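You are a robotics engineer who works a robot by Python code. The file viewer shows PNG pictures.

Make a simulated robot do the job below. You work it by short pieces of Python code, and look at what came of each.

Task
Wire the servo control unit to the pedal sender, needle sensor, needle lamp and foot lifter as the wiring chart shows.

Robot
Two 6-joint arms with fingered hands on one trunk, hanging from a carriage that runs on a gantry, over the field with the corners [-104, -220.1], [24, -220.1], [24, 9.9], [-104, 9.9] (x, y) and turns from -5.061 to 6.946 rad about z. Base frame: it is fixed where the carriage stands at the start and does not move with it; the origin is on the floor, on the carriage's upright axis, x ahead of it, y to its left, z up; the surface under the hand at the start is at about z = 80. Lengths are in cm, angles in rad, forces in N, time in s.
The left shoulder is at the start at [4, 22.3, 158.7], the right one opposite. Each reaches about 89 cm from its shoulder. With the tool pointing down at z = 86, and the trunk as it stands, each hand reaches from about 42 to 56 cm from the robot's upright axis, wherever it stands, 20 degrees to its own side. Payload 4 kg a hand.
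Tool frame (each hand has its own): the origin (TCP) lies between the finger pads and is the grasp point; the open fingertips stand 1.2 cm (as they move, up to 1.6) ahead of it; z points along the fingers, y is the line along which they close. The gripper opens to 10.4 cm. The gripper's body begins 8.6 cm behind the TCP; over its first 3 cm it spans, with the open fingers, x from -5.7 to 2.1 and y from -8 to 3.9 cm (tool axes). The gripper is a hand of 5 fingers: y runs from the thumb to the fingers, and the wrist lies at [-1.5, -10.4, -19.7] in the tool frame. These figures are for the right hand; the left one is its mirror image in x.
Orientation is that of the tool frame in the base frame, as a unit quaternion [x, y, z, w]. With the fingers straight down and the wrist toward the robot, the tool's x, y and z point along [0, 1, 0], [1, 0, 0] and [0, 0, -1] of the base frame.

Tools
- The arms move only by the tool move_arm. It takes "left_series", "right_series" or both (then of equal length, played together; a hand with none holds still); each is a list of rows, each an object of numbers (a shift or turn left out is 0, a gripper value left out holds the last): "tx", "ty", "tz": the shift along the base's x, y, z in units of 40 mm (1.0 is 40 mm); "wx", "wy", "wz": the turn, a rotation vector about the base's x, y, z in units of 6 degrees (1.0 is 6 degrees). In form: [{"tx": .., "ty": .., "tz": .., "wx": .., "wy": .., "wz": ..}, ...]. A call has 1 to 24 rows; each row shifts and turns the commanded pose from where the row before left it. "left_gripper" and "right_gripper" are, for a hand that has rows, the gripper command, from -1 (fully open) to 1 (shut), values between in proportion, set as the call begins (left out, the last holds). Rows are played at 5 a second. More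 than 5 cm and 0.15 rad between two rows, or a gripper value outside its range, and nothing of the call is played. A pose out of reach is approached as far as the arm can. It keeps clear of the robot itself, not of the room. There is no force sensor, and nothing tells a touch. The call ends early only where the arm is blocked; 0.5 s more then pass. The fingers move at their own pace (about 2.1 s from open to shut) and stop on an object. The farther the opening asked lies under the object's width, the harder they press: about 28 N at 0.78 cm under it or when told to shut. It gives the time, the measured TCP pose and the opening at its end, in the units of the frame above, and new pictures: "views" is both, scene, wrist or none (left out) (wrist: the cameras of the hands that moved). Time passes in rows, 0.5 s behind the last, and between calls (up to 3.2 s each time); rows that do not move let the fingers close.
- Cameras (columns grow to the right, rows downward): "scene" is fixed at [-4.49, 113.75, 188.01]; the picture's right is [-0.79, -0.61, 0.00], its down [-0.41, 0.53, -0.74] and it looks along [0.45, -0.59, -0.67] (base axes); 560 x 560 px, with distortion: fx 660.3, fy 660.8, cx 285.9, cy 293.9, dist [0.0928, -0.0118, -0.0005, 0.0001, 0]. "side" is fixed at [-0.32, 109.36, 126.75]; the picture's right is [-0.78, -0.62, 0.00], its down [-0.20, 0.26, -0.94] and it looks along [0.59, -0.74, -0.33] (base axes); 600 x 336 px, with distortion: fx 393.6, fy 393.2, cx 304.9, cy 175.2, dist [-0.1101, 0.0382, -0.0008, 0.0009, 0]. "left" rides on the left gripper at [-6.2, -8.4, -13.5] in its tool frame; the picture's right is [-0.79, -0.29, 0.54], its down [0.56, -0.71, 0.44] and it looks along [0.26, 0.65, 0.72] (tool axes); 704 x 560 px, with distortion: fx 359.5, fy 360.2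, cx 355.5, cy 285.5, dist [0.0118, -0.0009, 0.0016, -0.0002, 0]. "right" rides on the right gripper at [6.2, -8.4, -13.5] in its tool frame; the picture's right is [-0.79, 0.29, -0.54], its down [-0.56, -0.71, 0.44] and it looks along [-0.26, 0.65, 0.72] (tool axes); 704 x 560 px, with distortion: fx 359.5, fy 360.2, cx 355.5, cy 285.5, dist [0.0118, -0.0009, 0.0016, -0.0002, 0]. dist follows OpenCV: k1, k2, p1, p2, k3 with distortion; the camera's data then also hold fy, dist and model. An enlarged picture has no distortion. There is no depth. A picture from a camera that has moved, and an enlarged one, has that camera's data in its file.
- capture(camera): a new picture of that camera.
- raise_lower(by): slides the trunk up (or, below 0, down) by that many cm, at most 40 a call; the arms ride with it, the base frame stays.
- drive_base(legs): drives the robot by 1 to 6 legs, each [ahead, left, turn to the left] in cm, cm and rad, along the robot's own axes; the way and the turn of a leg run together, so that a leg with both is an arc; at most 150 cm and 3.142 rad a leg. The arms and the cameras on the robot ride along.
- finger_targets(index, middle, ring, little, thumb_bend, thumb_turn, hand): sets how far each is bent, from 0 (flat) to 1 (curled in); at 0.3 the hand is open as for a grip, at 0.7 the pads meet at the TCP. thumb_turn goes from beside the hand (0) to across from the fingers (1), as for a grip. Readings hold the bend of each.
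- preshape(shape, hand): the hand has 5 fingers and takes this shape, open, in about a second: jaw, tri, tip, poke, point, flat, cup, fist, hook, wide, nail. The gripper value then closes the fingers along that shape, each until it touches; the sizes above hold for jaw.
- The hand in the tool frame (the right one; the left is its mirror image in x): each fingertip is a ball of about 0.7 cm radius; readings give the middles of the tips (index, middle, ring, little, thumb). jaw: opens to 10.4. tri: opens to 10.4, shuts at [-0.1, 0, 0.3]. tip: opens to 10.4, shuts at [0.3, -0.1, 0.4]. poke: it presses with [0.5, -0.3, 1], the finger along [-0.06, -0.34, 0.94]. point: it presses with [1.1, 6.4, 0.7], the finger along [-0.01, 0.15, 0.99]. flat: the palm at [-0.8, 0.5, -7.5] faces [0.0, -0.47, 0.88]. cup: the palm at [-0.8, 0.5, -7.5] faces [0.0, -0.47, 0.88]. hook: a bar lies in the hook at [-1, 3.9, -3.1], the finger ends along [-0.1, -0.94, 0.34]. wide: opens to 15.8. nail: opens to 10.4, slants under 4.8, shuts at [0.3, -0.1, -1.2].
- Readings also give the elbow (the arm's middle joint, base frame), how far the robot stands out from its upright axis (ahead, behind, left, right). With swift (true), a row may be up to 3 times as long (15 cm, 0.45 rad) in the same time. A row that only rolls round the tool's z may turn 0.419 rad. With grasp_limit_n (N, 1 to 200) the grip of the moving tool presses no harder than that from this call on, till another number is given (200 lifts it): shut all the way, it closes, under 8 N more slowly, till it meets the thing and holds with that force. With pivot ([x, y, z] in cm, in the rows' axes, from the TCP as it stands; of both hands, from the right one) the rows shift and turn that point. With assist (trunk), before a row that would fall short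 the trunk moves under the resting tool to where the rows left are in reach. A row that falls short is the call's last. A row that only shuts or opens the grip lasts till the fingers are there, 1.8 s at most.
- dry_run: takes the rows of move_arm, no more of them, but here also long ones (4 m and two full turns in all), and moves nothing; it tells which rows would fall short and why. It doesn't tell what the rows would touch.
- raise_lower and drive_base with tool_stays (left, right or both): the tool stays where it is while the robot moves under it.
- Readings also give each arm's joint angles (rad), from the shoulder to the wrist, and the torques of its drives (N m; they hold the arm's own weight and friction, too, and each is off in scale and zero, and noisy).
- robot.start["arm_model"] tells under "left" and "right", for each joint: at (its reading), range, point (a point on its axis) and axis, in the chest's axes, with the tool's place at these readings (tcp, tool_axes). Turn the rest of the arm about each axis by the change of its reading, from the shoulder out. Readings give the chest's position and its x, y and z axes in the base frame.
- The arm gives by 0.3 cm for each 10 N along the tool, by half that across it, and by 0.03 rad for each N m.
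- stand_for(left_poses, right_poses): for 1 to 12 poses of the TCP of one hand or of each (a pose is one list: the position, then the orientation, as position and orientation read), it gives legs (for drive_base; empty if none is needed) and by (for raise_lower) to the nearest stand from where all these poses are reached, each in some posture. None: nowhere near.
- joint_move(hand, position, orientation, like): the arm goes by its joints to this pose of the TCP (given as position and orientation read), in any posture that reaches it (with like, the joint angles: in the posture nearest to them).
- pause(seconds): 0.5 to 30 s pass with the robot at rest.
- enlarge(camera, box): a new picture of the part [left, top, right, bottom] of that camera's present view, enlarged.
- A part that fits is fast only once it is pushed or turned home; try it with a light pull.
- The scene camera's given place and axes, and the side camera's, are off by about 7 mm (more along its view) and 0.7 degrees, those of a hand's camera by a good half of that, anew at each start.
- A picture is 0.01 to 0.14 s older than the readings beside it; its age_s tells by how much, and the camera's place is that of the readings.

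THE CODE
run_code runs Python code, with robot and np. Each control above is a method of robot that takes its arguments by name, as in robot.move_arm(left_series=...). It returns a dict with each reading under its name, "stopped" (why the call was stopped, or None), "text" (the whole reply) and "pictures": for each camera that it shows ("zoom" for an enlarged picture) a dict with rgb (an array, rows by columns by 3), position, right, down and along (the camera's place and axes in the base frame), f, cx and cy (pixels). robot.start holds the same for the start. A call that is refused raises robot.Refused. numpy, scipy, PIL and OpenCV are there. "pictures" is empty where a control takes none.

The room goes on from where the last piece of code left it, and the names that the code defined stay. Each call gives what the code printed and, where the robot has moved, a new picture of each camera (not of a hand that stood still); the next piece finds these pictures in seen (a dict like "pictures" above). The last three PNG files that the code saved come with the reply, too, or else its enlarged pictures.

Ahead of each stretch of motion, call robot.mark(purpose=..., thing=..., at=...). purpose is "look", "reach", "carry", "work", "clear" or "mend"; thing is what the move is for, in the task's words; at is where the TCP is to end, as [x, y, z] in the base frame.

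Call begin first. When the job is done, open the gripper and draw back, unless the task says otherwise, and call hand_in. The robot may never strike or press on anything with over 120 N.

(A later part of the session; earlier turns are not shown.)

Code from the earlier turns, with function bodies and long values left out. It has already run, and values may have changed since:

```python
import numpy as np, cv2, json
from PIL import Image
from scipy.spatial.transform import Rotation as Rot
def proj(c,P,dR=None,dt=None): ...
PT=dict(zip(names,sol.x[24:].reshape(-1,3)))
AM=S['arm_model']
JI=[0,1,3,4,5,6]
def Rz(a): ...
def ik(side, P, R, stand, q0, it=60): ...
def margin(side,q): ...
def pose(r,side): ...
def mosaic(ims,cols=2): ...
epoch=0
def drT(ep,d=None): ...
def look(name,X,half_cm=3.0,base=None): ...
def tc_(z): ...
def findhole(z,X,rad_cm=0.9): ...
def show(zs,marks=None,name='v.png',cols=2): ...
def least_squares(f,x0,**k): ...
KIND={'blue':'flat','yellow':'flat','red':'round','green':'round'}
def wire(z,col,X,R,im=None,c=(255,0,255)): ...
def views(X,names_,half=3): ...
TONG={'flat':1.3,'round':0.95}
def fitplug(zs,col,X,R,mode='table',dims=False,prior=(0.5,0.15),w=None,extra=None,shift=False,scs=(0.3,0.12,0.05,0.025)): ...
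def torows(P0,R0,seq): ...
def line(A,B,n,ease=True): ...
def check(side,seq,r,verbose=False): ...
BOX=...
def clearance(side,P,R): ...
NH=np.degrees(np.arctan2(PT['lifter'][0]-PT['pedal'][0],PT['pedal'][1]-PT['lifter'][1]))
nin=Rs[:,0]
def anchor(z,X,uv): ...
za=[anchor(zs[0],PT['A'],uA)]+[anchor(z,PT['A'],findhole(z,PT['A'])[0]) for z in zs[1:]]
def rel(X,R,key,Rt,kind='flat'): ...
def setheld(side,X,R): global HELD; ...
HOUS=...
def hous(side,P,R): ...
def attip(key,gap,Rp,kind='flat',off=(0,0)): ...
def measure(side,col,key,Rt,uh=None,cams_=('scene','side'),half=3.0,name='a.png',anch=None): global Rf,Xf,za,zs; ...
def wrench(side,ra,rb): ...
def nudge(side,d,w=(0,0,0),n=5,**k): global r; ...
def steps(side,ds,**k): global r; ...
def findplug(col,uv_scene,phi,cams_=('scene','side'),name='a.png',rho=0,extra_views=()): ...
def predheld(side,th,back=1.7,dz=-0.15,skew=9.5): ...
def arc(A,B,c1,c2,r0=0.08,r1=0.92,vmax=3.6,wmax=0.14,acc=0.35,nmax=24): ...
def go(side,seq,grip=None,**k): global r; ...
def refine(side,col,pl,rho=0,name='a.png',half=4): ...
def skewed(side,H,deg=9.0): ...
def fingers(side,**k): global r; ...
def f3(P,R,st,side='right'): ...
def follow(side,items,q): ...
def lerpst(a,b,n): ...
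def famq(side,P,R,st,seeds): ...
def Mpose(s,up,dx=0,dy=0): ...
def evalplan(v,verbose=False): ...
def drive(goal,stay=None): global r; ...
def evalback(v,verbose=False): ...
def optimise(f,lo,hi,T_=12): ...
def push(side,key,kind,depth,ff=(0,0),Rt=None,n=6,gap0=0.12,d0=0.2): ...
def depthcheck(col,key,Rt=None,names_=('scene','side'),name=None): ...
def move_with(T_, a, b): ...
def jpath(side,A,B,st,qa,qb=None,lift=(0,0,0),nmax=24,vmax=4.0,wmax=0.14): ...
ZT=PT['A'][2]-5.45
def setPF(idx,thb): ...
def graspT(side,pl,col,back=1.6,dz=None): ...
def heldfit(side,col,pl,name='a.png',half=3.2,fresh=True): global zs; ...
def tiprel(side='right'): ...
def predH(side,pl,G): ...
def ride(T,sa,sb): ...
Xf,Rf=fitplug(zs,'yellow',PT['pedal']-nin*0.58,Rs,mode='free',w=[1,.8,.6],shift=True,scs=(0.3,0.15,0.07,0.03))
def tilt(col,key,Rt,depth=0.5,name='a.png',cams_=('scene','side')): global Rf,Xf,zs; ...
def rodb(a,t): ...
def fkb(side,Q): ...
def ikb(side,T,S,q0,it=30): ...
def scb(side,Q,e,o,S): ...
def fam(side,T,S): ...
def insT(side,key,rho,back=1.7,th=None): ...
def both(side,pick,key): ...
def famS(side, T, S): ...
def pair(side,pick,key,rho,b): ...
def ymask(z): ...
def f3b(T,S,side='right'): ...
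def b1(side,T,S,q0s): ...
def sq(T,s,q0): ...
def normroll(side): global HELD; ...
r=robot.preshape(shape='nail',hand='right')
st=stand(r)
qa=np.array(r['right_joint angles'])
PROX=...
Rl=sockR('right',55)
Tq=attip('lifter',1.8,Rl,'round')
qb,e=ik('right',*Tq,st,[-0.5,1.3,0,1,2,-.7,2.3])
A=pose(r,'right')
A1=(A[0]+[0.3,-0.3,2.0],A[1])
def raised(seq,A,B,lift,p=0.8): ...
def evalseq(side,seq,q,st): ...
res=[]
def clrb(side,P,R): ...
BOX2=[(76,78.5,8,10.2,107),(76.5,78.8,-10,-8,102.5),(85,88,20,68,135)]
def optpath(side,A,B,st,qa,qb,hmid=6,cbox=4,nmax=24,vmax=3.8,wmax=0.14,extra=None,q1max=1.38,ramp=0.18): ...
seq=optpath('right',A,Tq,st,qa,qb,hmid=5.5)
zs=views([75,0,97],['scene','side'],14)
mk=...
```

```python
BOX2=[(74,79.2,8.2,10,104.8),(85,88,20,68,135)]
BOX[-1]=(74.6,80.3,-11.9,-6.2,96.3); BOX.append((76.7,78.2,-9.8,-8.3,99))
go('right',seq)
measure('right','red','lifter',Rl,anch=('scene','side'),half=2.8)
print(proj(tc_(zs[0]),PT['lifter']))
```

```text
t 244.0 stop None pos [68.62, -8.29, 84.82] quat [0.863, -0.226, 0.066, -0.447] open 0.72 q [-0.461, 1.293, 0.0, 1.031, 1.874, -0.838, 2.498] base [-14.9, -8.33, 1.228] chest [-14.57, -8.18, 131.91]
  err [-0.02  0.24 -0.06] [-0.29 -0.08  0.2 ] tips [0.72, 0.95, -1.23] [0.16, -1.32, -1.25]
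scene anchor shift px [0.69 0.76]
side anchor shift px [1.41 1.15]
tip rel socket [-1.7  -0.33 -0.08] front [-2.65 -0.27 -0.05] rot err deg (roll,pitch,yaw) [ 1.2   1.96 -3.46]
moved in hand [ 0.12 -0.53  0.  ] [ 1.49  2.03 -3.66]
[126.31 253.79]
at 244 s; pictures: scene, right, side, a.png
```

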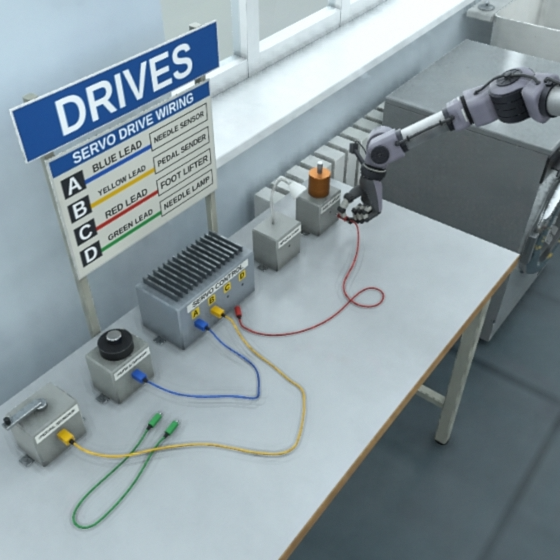

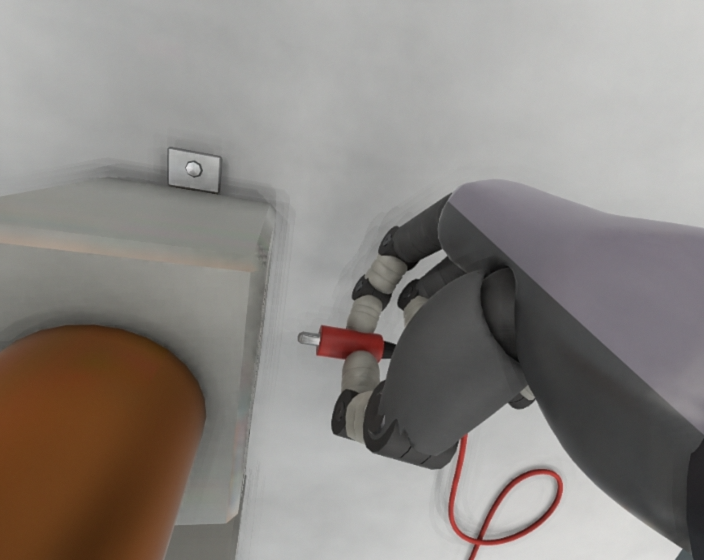

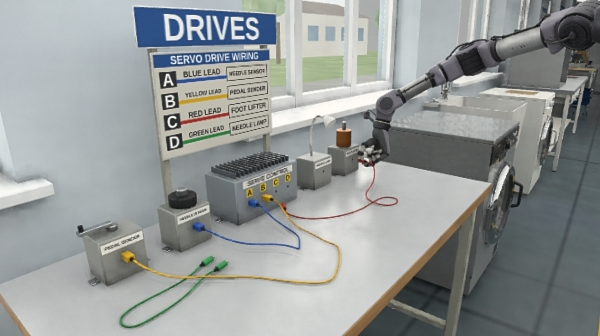

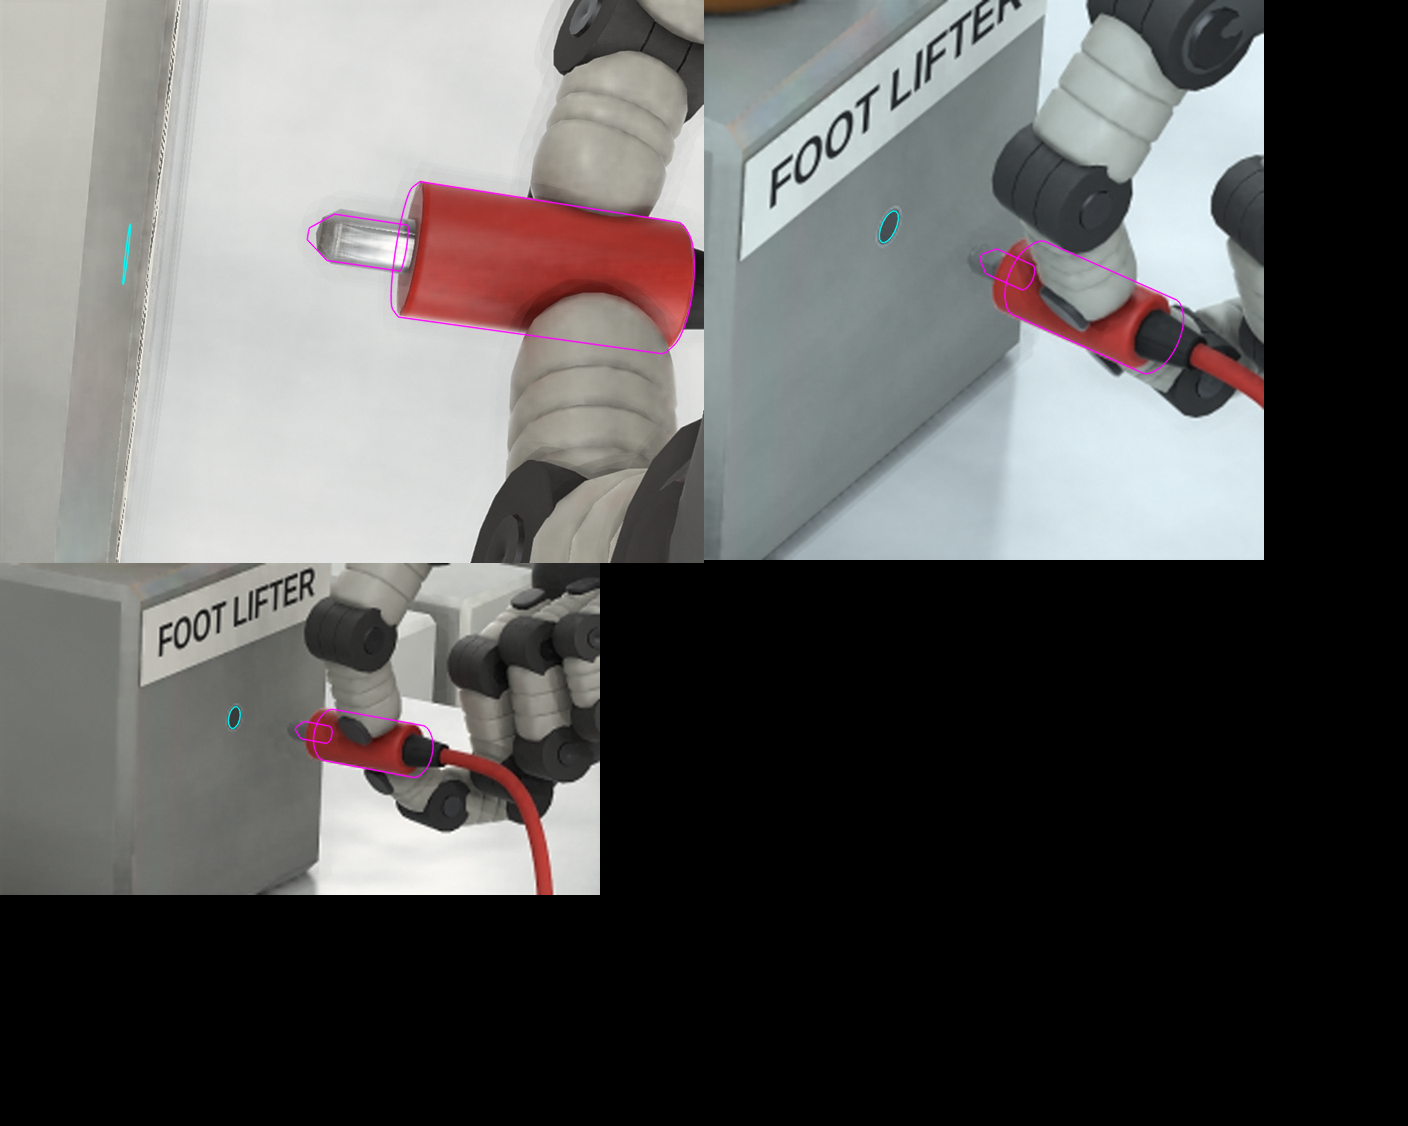

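```python
def fit2(col,key,Rt,uhand,name='a.png'):
    # hand view gives gap and direction, anchored fixed views give the rest
    global Xf,Rf,za
    u0=proj(tc_(zs[0]),PT[key]); uv=[findhole(z,PT[key],0.35)[0] for z in zs[1:]]; fx=[anchor(z,PT[key],u) for z,u in zip(zs[1:],uv)]
    dv=np.array(uhand[0],float); along=np.array(uhand[1],float); along/=np.linalg.norm(along)
    for it in range(3):
        zh=anchor(zs[0],PT[key],dv)
        Xh,Rh=fitplug([zh],col,Xf,Rf,mode='free',w=[1],prior=(0.3,0.1),scs=(0.3,0.15,0.06,0.03))
        x0=(Xh-PT[key])@nin
        Xf,Rf=fitplug(fx,col,Xh,Rh,mode='free',w=[1,1],prior=(1,0.015),extra=lambda X,R:np.array([((X-PT[key])@nin-x0)/0.02]),scs=(0.3,0.15,0.06,0.03))
        e=proj(tc_(zh),Xh)-proj(tc_(zh),Xf); dv=dv+along*(e@along)
    za=[anchor(zs[0],PT[key],dv)]+fx
    Xf,Rf=fitplug(za,col,Xf,Rf,mode='free',w=[1,.8,.7],scs=(0.1,0.05,0.025)); rel(Xf,Rf,key,Rt,KIND[col])
    Image.fromarray(mosaic([wire(z,col,Xf,Rf) for z in za],2)).save(name)
fit2('red','lifter',Rl,((150,254),(-65,562)))
```

```text
scene anchor shift px [0.69 0.76]
side anchor shift px [1.41 1.15]
right anchor shift px [23.69  0.21]
right anchor shift px [ 27.54 -33.02]
right anchor shift px [ 27.68 -34.22]
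right anchor shift px [ 27.63 -33.83]
tip rel socket [-1.63 -0.04  0.02] front [-2.57  0.04  0.06] rot err deg (roll,pitch,yaw) [ 0.51  2.48 -4.64]
at 244 s; pictures: a.png
```

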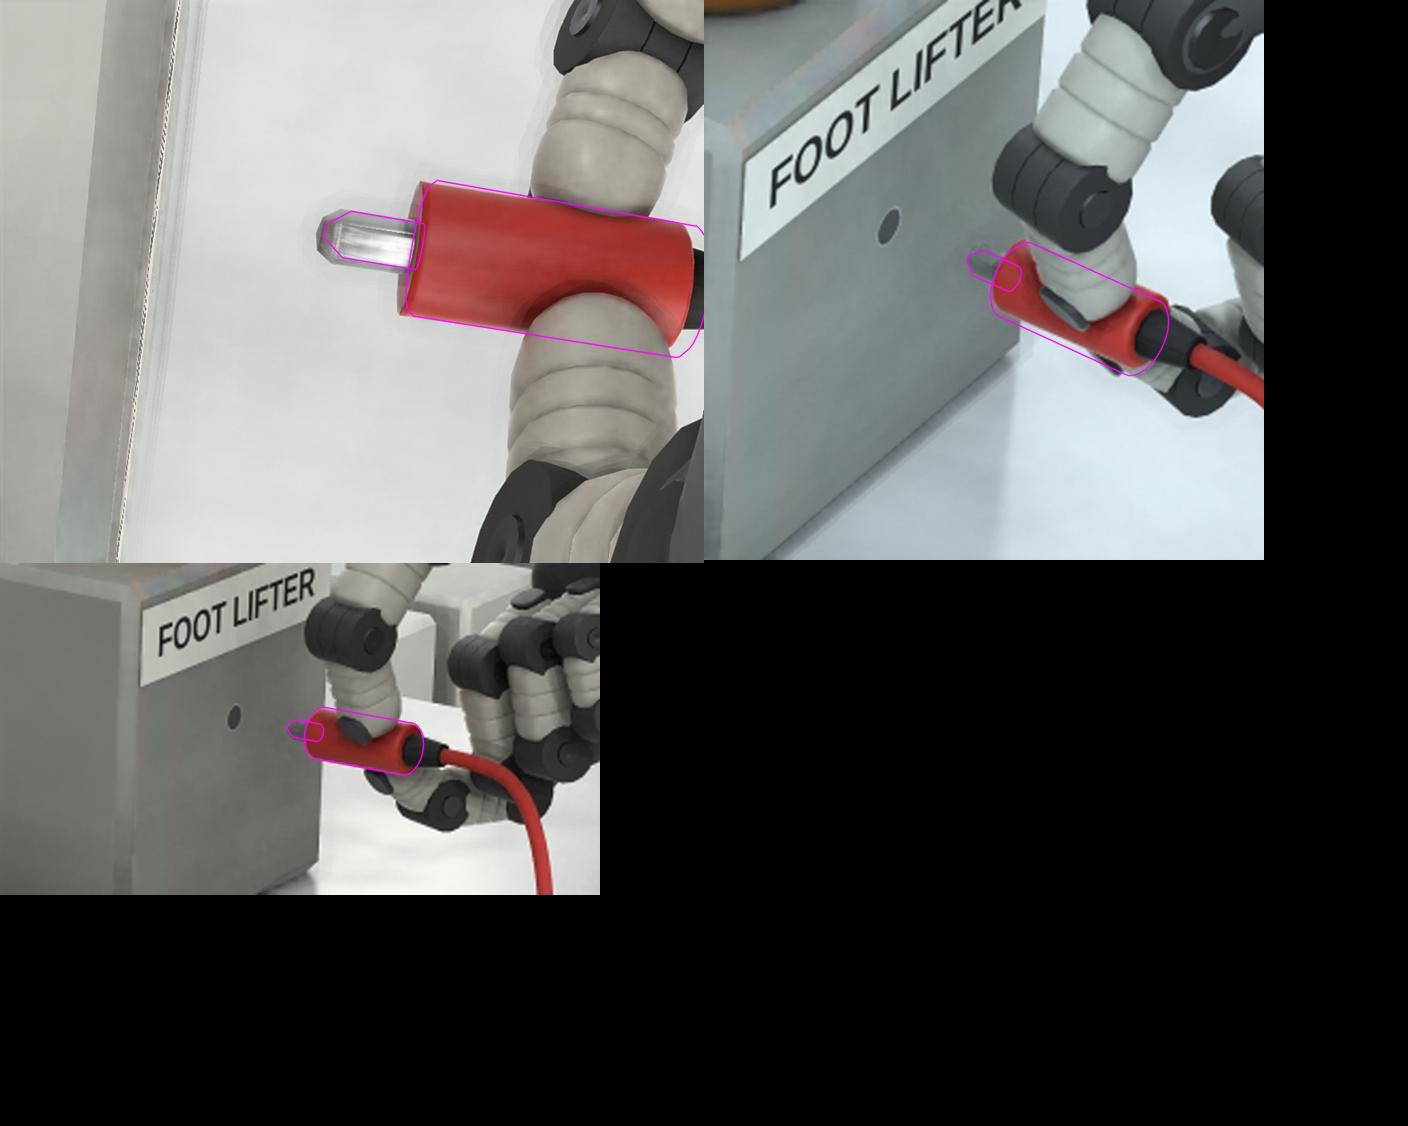

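```python
setheld('right',Xf+np.array([0.05,-0.06,-0.045]),Rf); normroll('right')
Tq=attip('lifter',0.25,Rl,'round'); seq=line(pose(r,'right'),Tq,3)
assert check('right',seq,r)>0.1
go('right',seq)
zs=views(PT['lifter']-nin*1.6,['right','scene','side'],2.4)
Image.fromarray(mosaic([z['rgb'] for z in zs],2)).save('b.png')
```

```text
check: margin 0.55 max dq 0.07 lowest elbow/wrist 104.6 end q [-0.34  1.24  0.    0.93  1.81 -0.9   2.34]
t 245.3 stop None pos [69.81, -8.46, 84.74] quat [0.867, -0.182, 0.066, -0.46] open 0.73 q [-0.328, 1.234, 0.0, 0.923, 1.808, -0.904, 2.339] base [-14.91, -8.33, 1.228] chest [-14.57, -8.18, 131.91]
  err [-0.1  -0.03  0.03] [ 0.27 -0.04 -0.06] tips [0.72, 0.95, -1.23] [0.16, -1.32, -1.25]
at 245 s; pictures: scene, right, side, b.png
```

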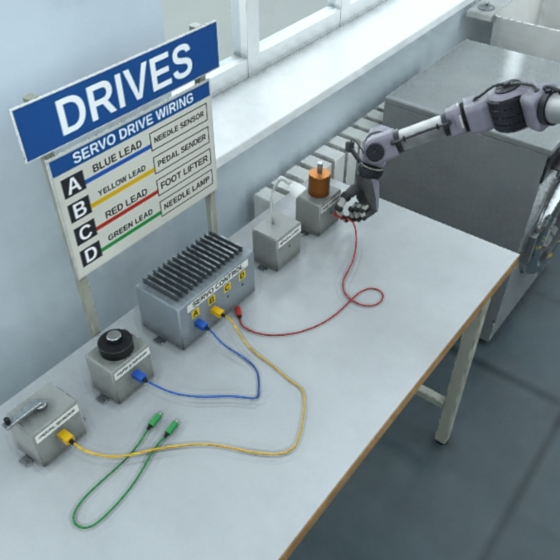

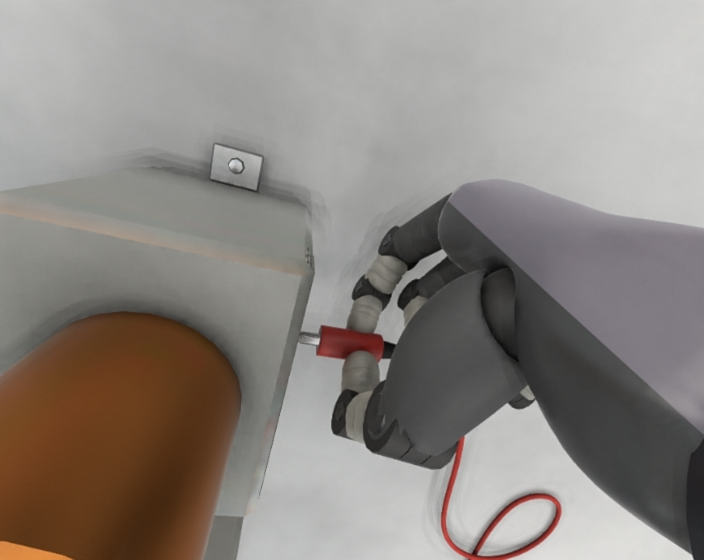

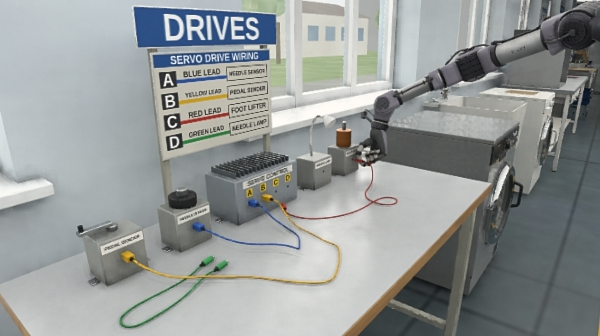

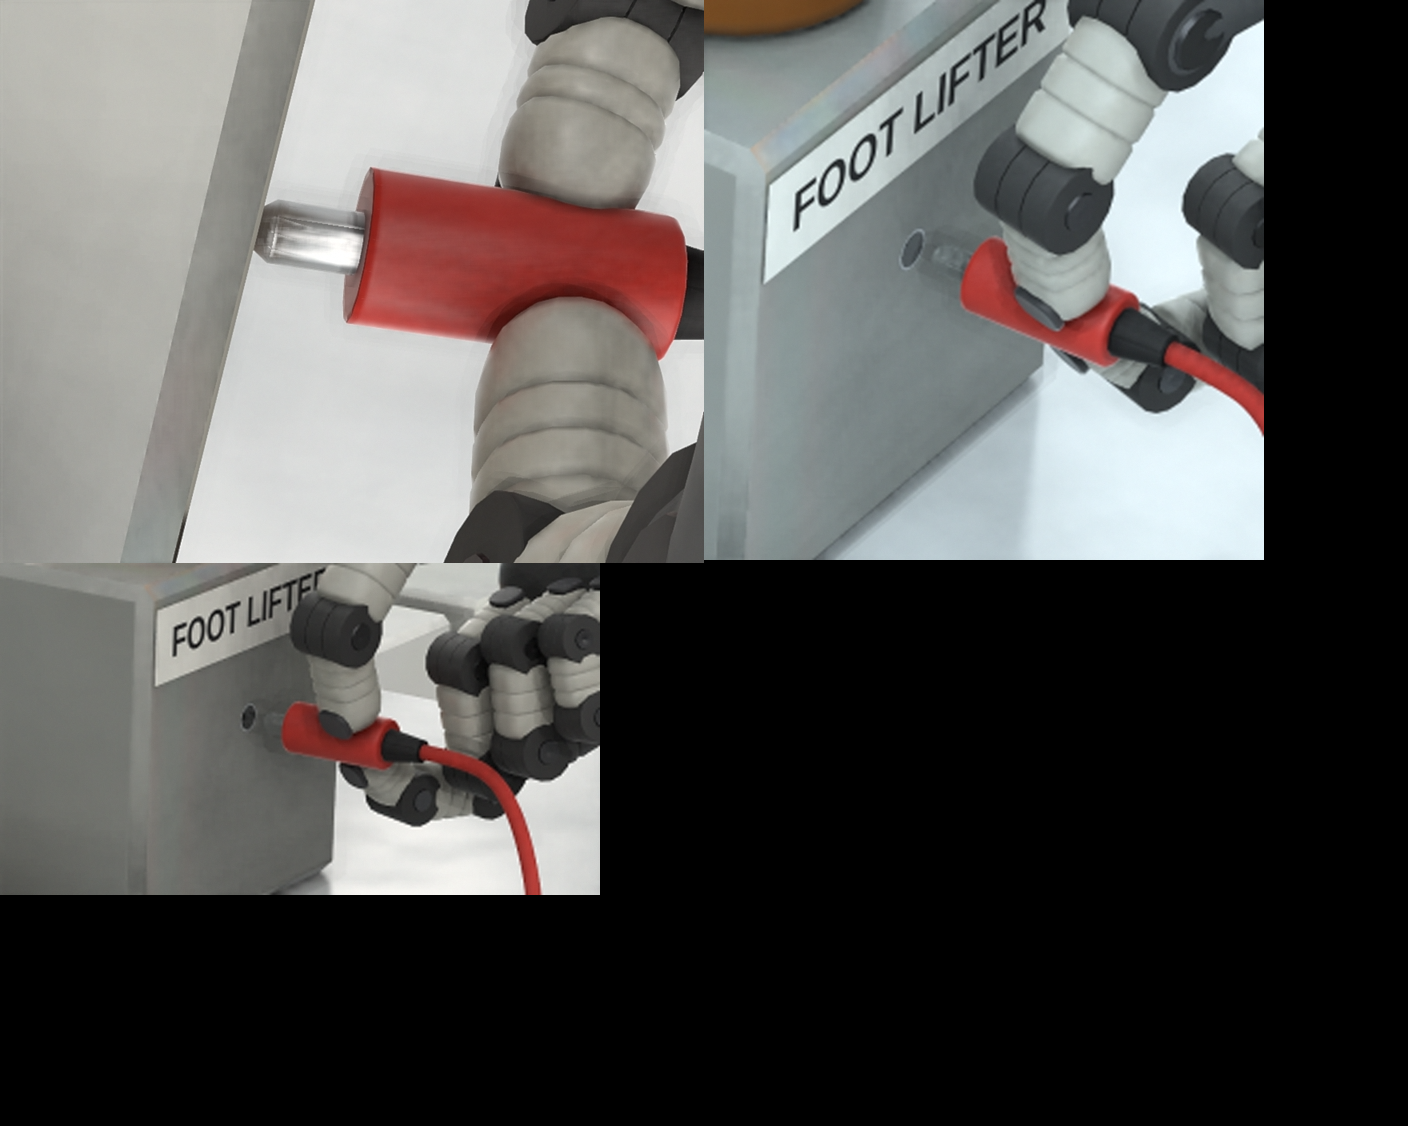

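```python
def fitfix(col,key,Rt,gap,views_,sx=0.05,name='a.png',sr=0.03):
    global Xf,Rf,za
    za=[]
    for z in views_:
        u=findhole(z,PT[key],0.3)[0]; za.append(z if u is None or np.linalg.norm(u-proj(tc_(z),PT[key]))>4 else anchor(z,PT[key],u))
    x0=-gap-TONG[KIND[col]]
    Xf,Rf=fitplug(za,col,PT[key]+nin*x0,Rt,mode='free',w=[1]*len(za),prior=(1,sr),extra=lambda X,R:np.array([((X-PT[key])@nin-x0)/sx]),scs=(0.3,0.15,0.06,0.03)); rel(Xf,Rf,key,Rt,KIND[col])
    Image.fromarray(mosaic([wire(z,col,Xf,Rf) for z in za],2)).save(name)
fitfix('red','lifter',Rl,0.25,zs[1:])
```

```text
scene anchor shift px [1.2  0.61]
tip rel socket [-0.24 -0.31 -0.14] front [-1.19 -0.33 -0.14] rot err deg (roll,pitch,yaw) [0.16 0.04 0.84]
at 245 s; pictures: a.png
```

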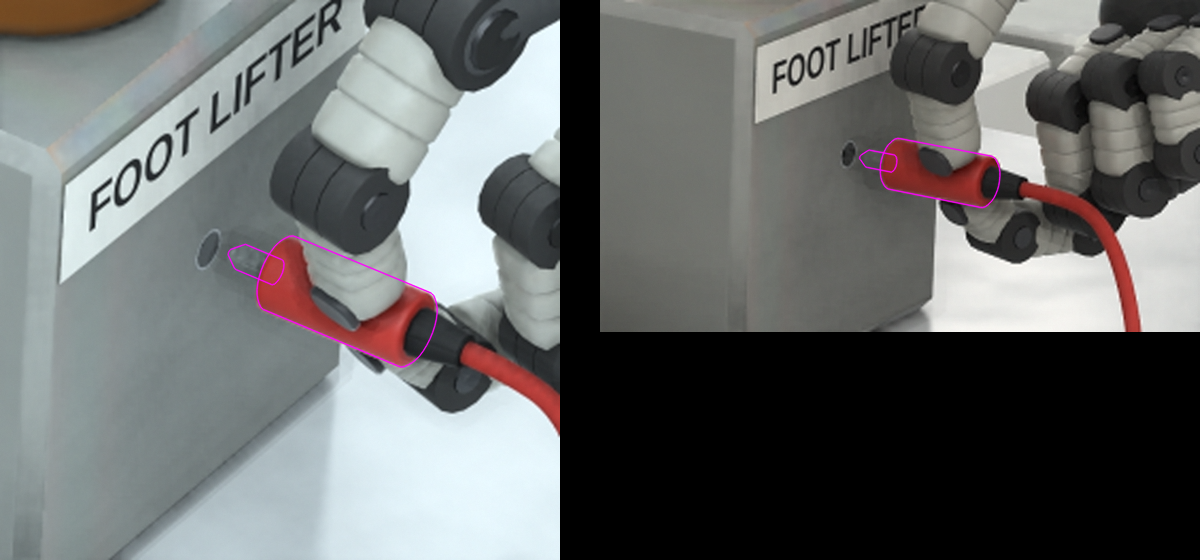

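```python
import inspect
measure('right','red','lifter',Rl,anch=('scene','side'),half=2.6,name='a.png')
Image.fromarray(mosaic([z['rgb'] for z in zs],2)).save('b.png')
```

```text
scene anchor shift px [7.26 0.07]
tip rel socket [-0.56 -0.24 -0.14] front [-1.51 -0.26 -0.14] rot err deg (roll,pitch,yaw) [3.46 0.12 1.29]
moved in hand [-0.2  -0.23 -0.17] [3.19 0.15 1.35]
at 245 s; pictures: a.png, b.png
```

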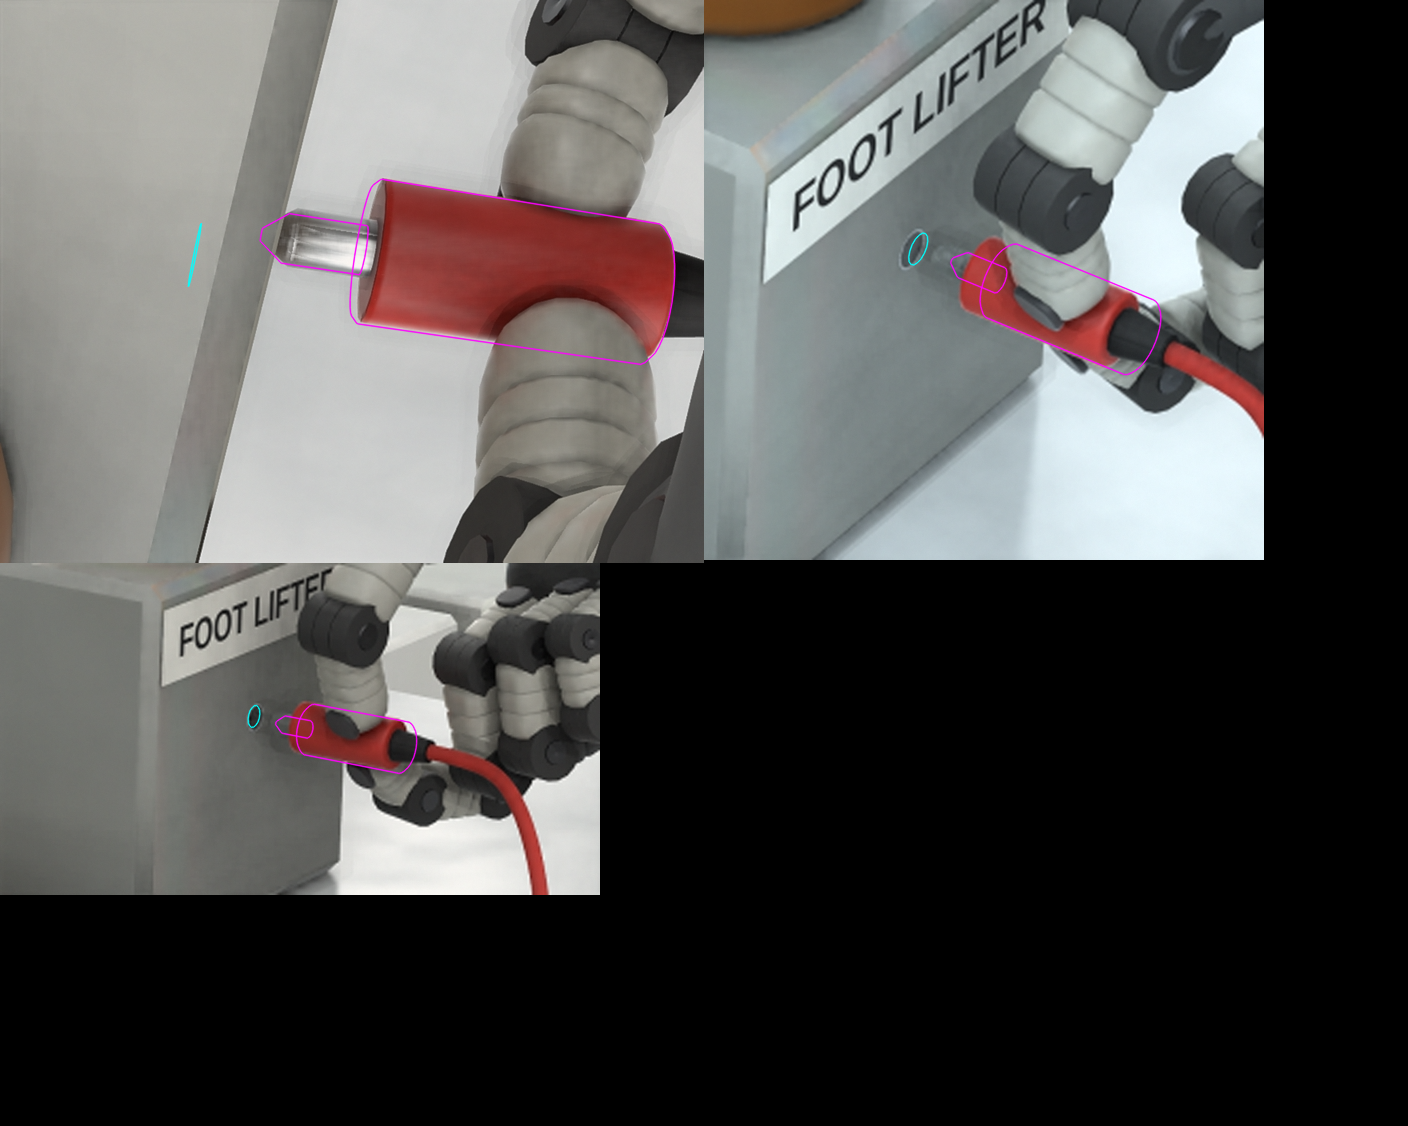

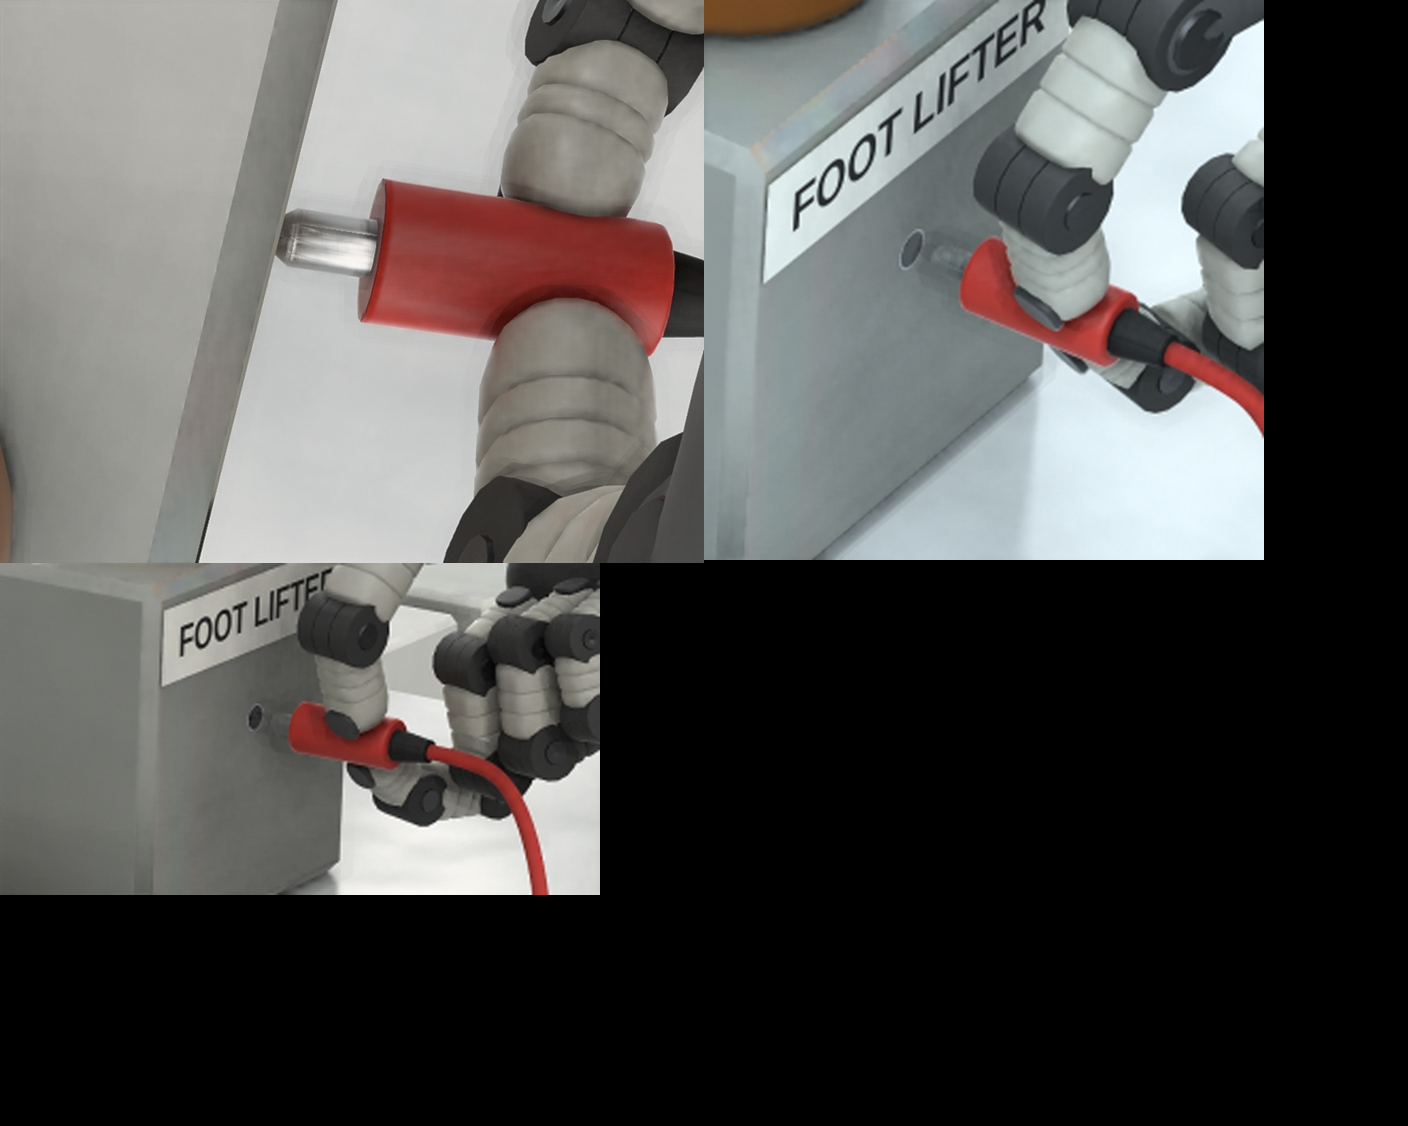

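```python
zs=views(PT['lifter']-nin*1.5,['right','scene','side'],2.2)
ims=[]
for z in zs[1:]:
    u=proj(tc_(z),PT['lifter']); print(z['name'],u,z['f'],z['rgb'].shape)
    x0,y0=int(u[0]-50),int(u[1]-50); c=z['rgb'][y0:y0+120,x0:x0+140]; c=cv2.resize(c,None,fx=5,fy=5,interpolation=cv2.INTER_CUBIC)
    c=np.clip((c.astype(float)-50)*2.2,0,255).astype(np.uint8)
    a=np.linspace(0,2*np.pi,32,endpoint=False); o=np.c_[0*a,.29*np.cos(a),.29*np.sin(a)]
    cv2.polylines(c,[((proj(tc_(z),PT['lifter']+o)-[x0,y0]+0.4)*5*8).astype(np.int32)],True,(0,255,255),1,cv2.LINE_AA,3); ims.append(c)
Image.fromarray(mosaic(ims,2)).save('b.png')
z=zs[0]; im=z['rgb'].copy(); tc=tc_(z); print(tc['position'])
for zz,cc in ((89.7,(255,0,0)),(89.3,(0,255,0)),(85.37,(0,255,255))):
    p=np.array([PT['lifter']+Rz(np.radians(NH))@np.array([0,y,0]) for y in(-4,4)]); p[:,2]=zz
    u=proj(tc,p); cv2.line(im,tuple(u[0].astype(int).tolist()),tuple(u[1].astype(int).tolist()),cc,1)
Image.fromarray(im).save('a.png')
```

```text
scene [206.59 249.12] 10237.6 (560, 560, 3)
side [253.57 153.  ] 5524.9 (332, 600, 3)
[ 73.76 -17.03  99.  ]
at 245 s; pictures: b.png, a.png
```

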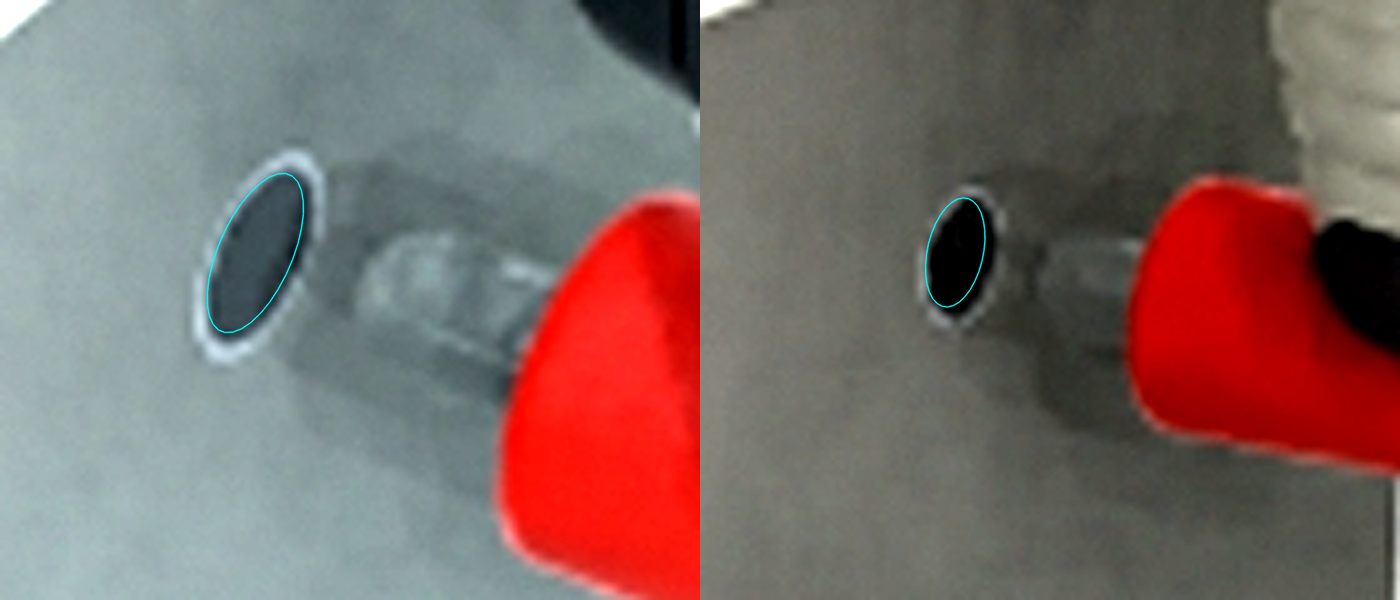

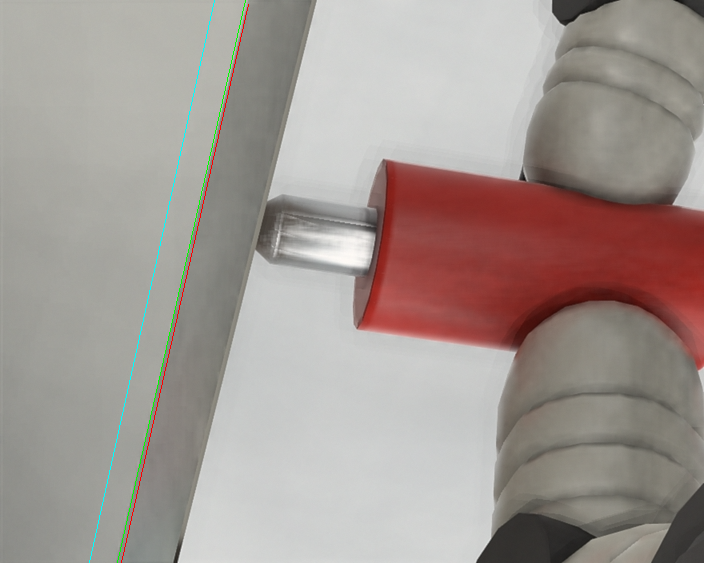

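```python
fx=[anchor(zs[1],PT['lifter'],proj(tc_(zs[1]),PT['lifter'])+[0.8,0.6]),anchor(zs[2],PT['lifter'],proj(tc_(zs[2]),PT['lifter'])+[1.2,1.0])]
for gap in (0.3,0.39,0.48):
    x0=-gap-0.95
    Xf,Rf=fitplug(fx,'red',PT['lifter']+nin*x0,Rl,mode='free',w=[1,1],prior=(1,0.03),extra=lambda X,R:np.array([((X-PT['lifter'])@nin-x0)/0.01]),scs=(0.3,0.15,0.06,0.03)); rel(Xf,Rf,'lifter',Rl,'round')
# hand view, camera shifted by the edge
zh=dict(zs[0]); zh['position']=np.array(zh['position'])+drT(epoch)[0].T@nin*0.39
Xh,Rh=fitplug([zh],'red',Xf,Rl,mode='free',w=[1],prior=(1,0.1),scs=(0.3,0.15,0.06,0.03)); rel(Xh,Rh,'lifter',Rl,'round')
Xf,Rf=fitplug([zh]+fx,'red',Xh,Rh,mode='free',w=[1,1,1],prior=(1,0.1),scs=(0.3,0.15,0.06,0.03)); rel(Xf,Rf,'lifter',Rl,'round')
Image.fromarray(mosaic([wire(z,'red',Xf,Rf) for z in [zh]+fx],2)).save('a.png')
print(KIND)
```

```text
scene anchor shift px [0.8 0.6]
side anchor shift px [1.2 1. ]
tip rel socket [-0.29 -0.22 -0.07] front [-1.24 -0.23 -0.07] rot err deg (roll,pitch,yaw) [0.31 0.09 0.23]
tip rel socket [-0.38 -0.05 -0.01] front [-1.33 -0.06 -0.01] rot err deg (roll,pitch,yaw) [-0.11  0.    0.99]
tip rel socket [-0.47  0.1   0.04] front [-1.42  0.09  0.04] rot err deg (roll,pitch,yaw) [-0.05  0.07  0.6 ]
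tip rel socket [-0.4   0.13 -0.85] front [-1.34  0.05 -0.75] rot err deg (roll,pitch,yaw) [0.27 6.2  4.9 ]
tip rel socket [-0.24 -0.27 -0.1 ] front [-1.19 -0.29 -0.1 ] rot err deg (roll,pitch,yaw) [ 0.07 -0.02  1.15]
{'blue': 'flat', 'yellow': 'flat', 'red': 'round', 'green': 'round'}
at 245 s; pictures: a.png
```

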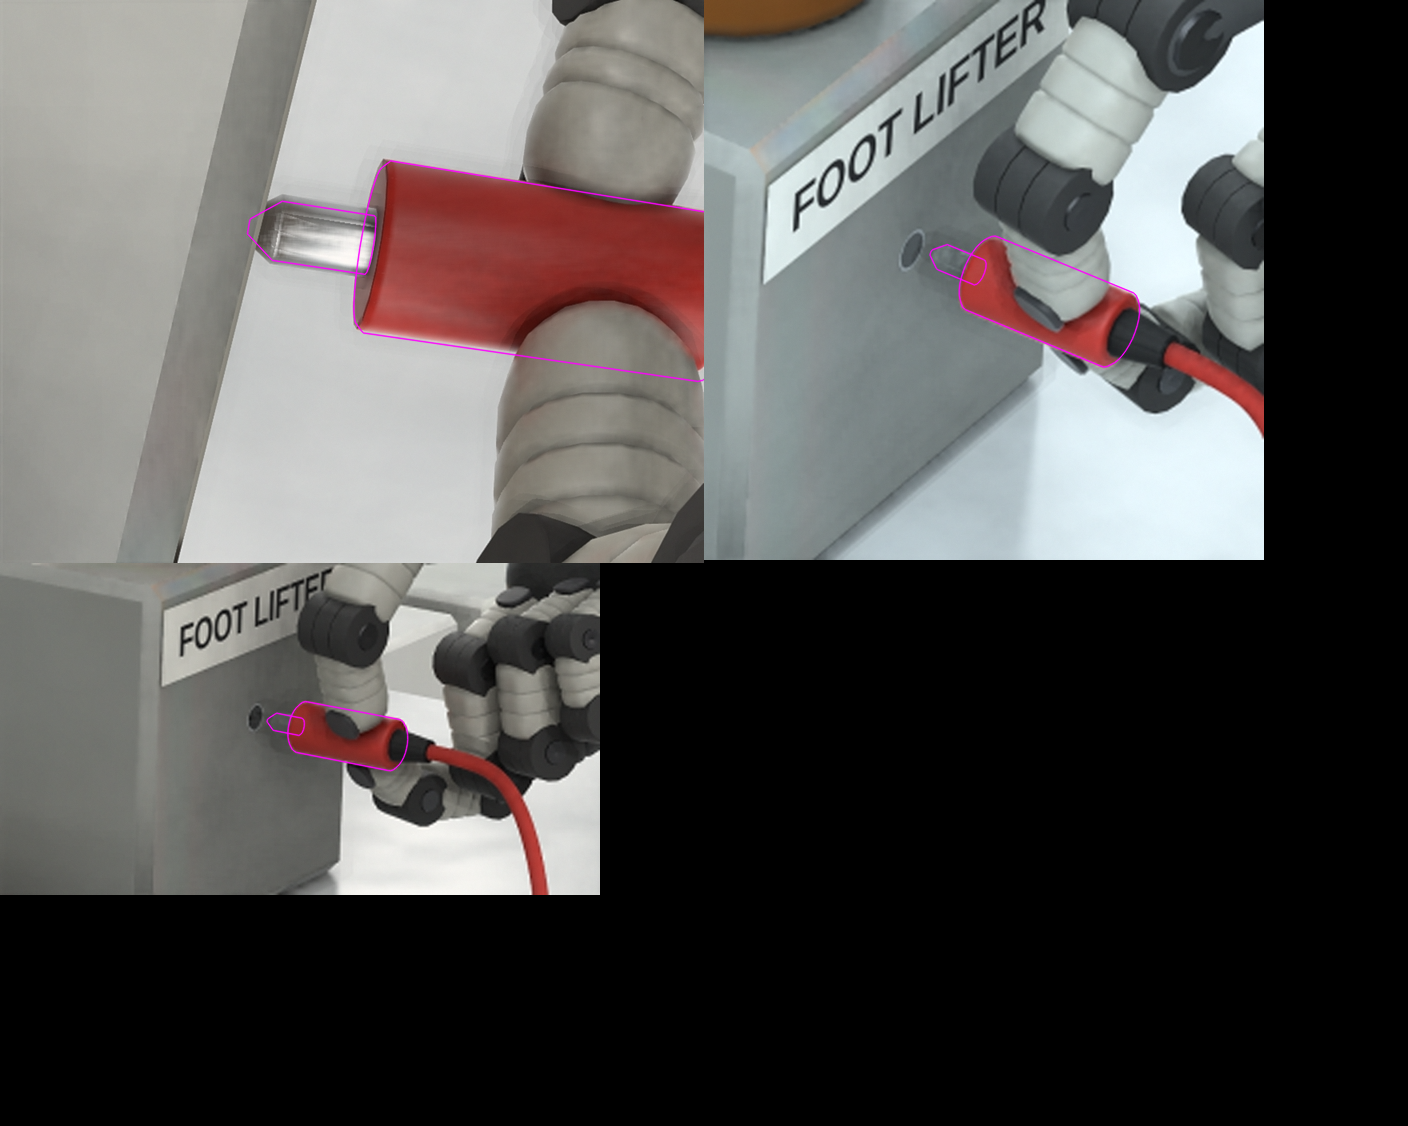

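```python
r=robot.pause(seconds=0.5) if False else r
P0,_=pose(r,'right'); r0=r
robot.mark(purpose='work',thing='red plug into the foot lifter socket',at=(P0+[1.9,0.15,0.05]).round(1).tolist())
steps('right',[((0.15,0.14,0.04),2),((0.85,0.0,0.0),4)])
wrench('right',r,r0)
tilt('red','lifter',Rl,0.4)
zh=look('right',PT['lifter']-nin*1.5,2.6); Image.fromarray(zh['rgb']).save('b.png')
```

```text
t 246.9 stop None pos [70.59, -8.53, 84.58] quat [0.867, -0.182, 0.065, -0.46] open 0.72 q [-0.185, 1.183, 0.0, 0.819, 1.712, -0.983, 2.29] base [-14.91, -8.33, 1.228] chest [-14.79, -7.97, 131.82]
  tips [0.69, 0.72, -1.18] [-0.06, -1.23, -1.46]
dtau [ 1.13  2.99 -0.34 -0.36  0.65  0.17] force by hand [ 2.52 -0.34  3.33] resid [ 0.06 -0.01  0.   -0.13 -0.08  0.11]
tip rel socket [0.38 0.03 0.01] front [-0.56 -0.09 -0.08] rot err deg (roll,pitch,yaw) [ 1.49 -5.49  7.27]
at 247 s; pictures: scene, right, side, a.png, b.png
```

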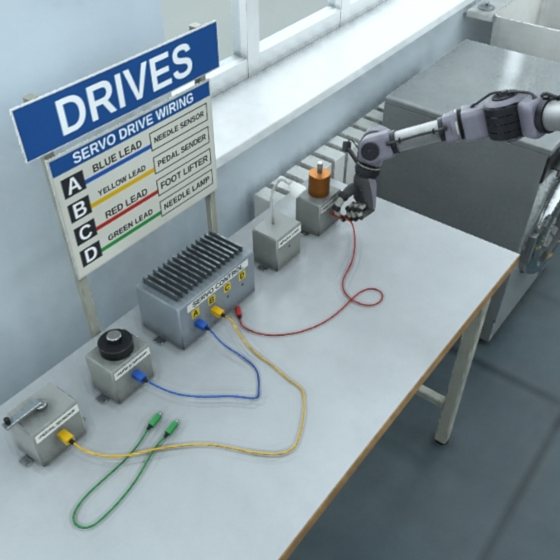

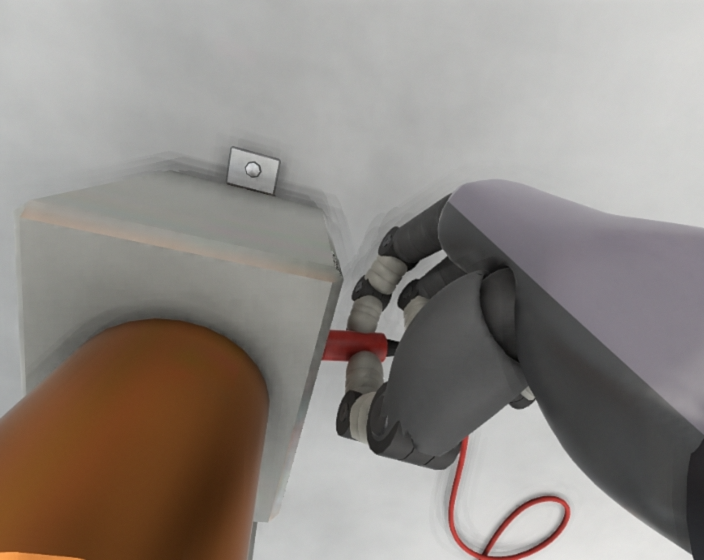

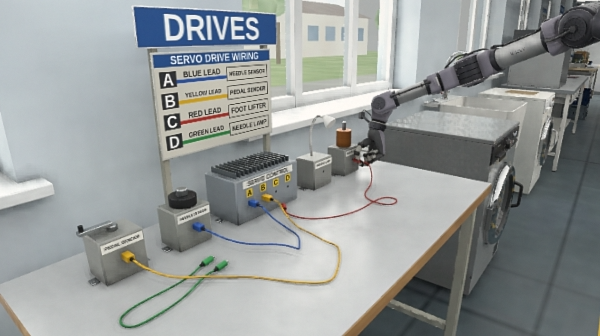

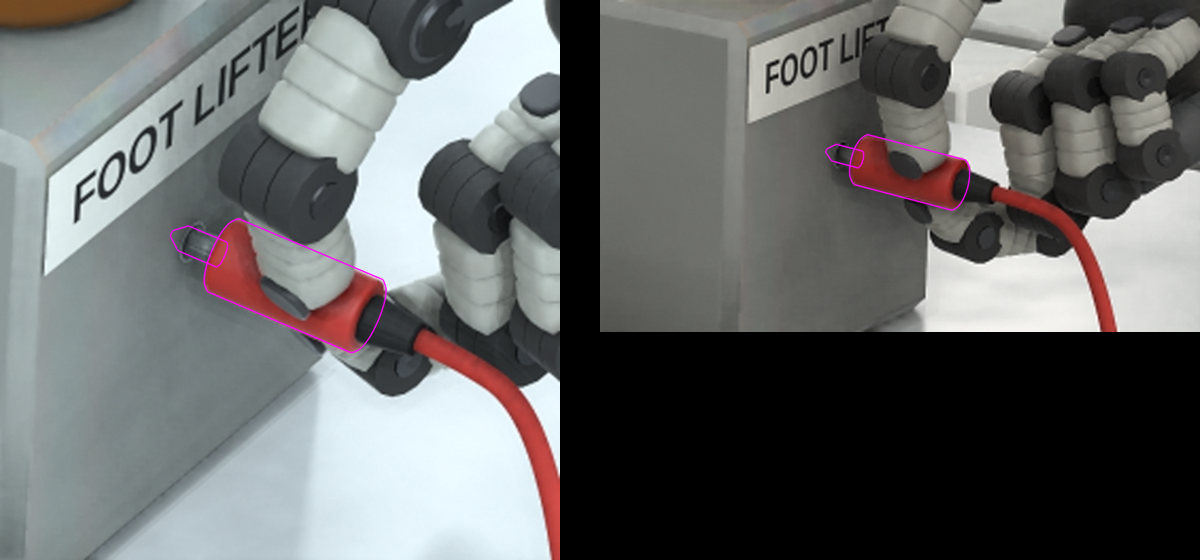

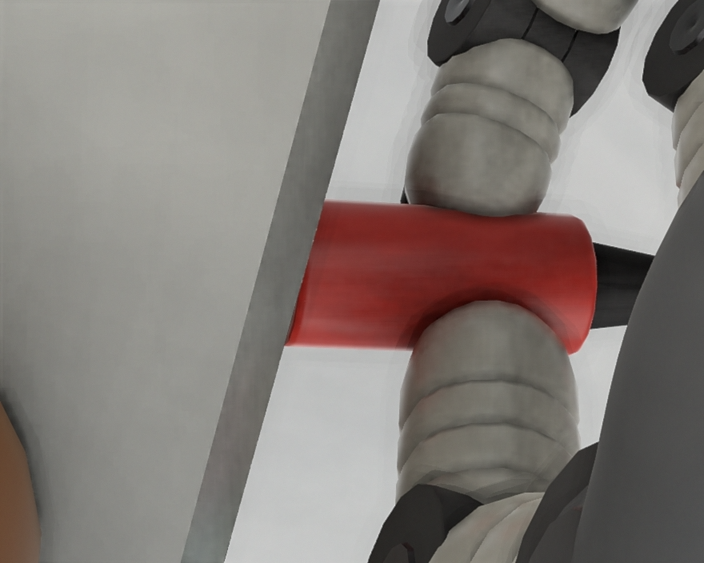

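```python
steps('right',[((0.05,0.32,0.25),2),((0.7,0.06,0.08),4)])
wrench('right',r,r0)
tilt('red','lifter',Rl,0.3)
zh=look('right',PT['lifter']-nin*1.5,2.6); Image.fromarray(zh['rgb']).save('b.png')
```

```text
t 248.6 stop None pos [71.13, -8.22, 84.73] quat [0.867, -0.185, 0.064, -0.458] open 0.68 q [-0.084, 1.159, 0.0, 0.747, 1.644, -1.037, 2.262] base [-14.9, -8.33, 1.228] chest [-14.84, -7.99, 131.81]
  tips [0.72, 0.92, -1.27] [-0.17, -1.04, -1.4]
dtau [ 3.4   7.69  0.51 -0.36  1.47  0.12] force by hand [ 4.12  0.32 10.15] resid [ 0.05 -0.01  0.03 -0.19 -0.07  0.08]
tip rel socket [0.92 0.03 0.02] front [-0.02 -0.02 -0.03] rot err deg (roll,pitch,yaw) [ 1.05 -3.04  2.96]
at 249 s; pictures: scene, right, side, a.png, b.png
```

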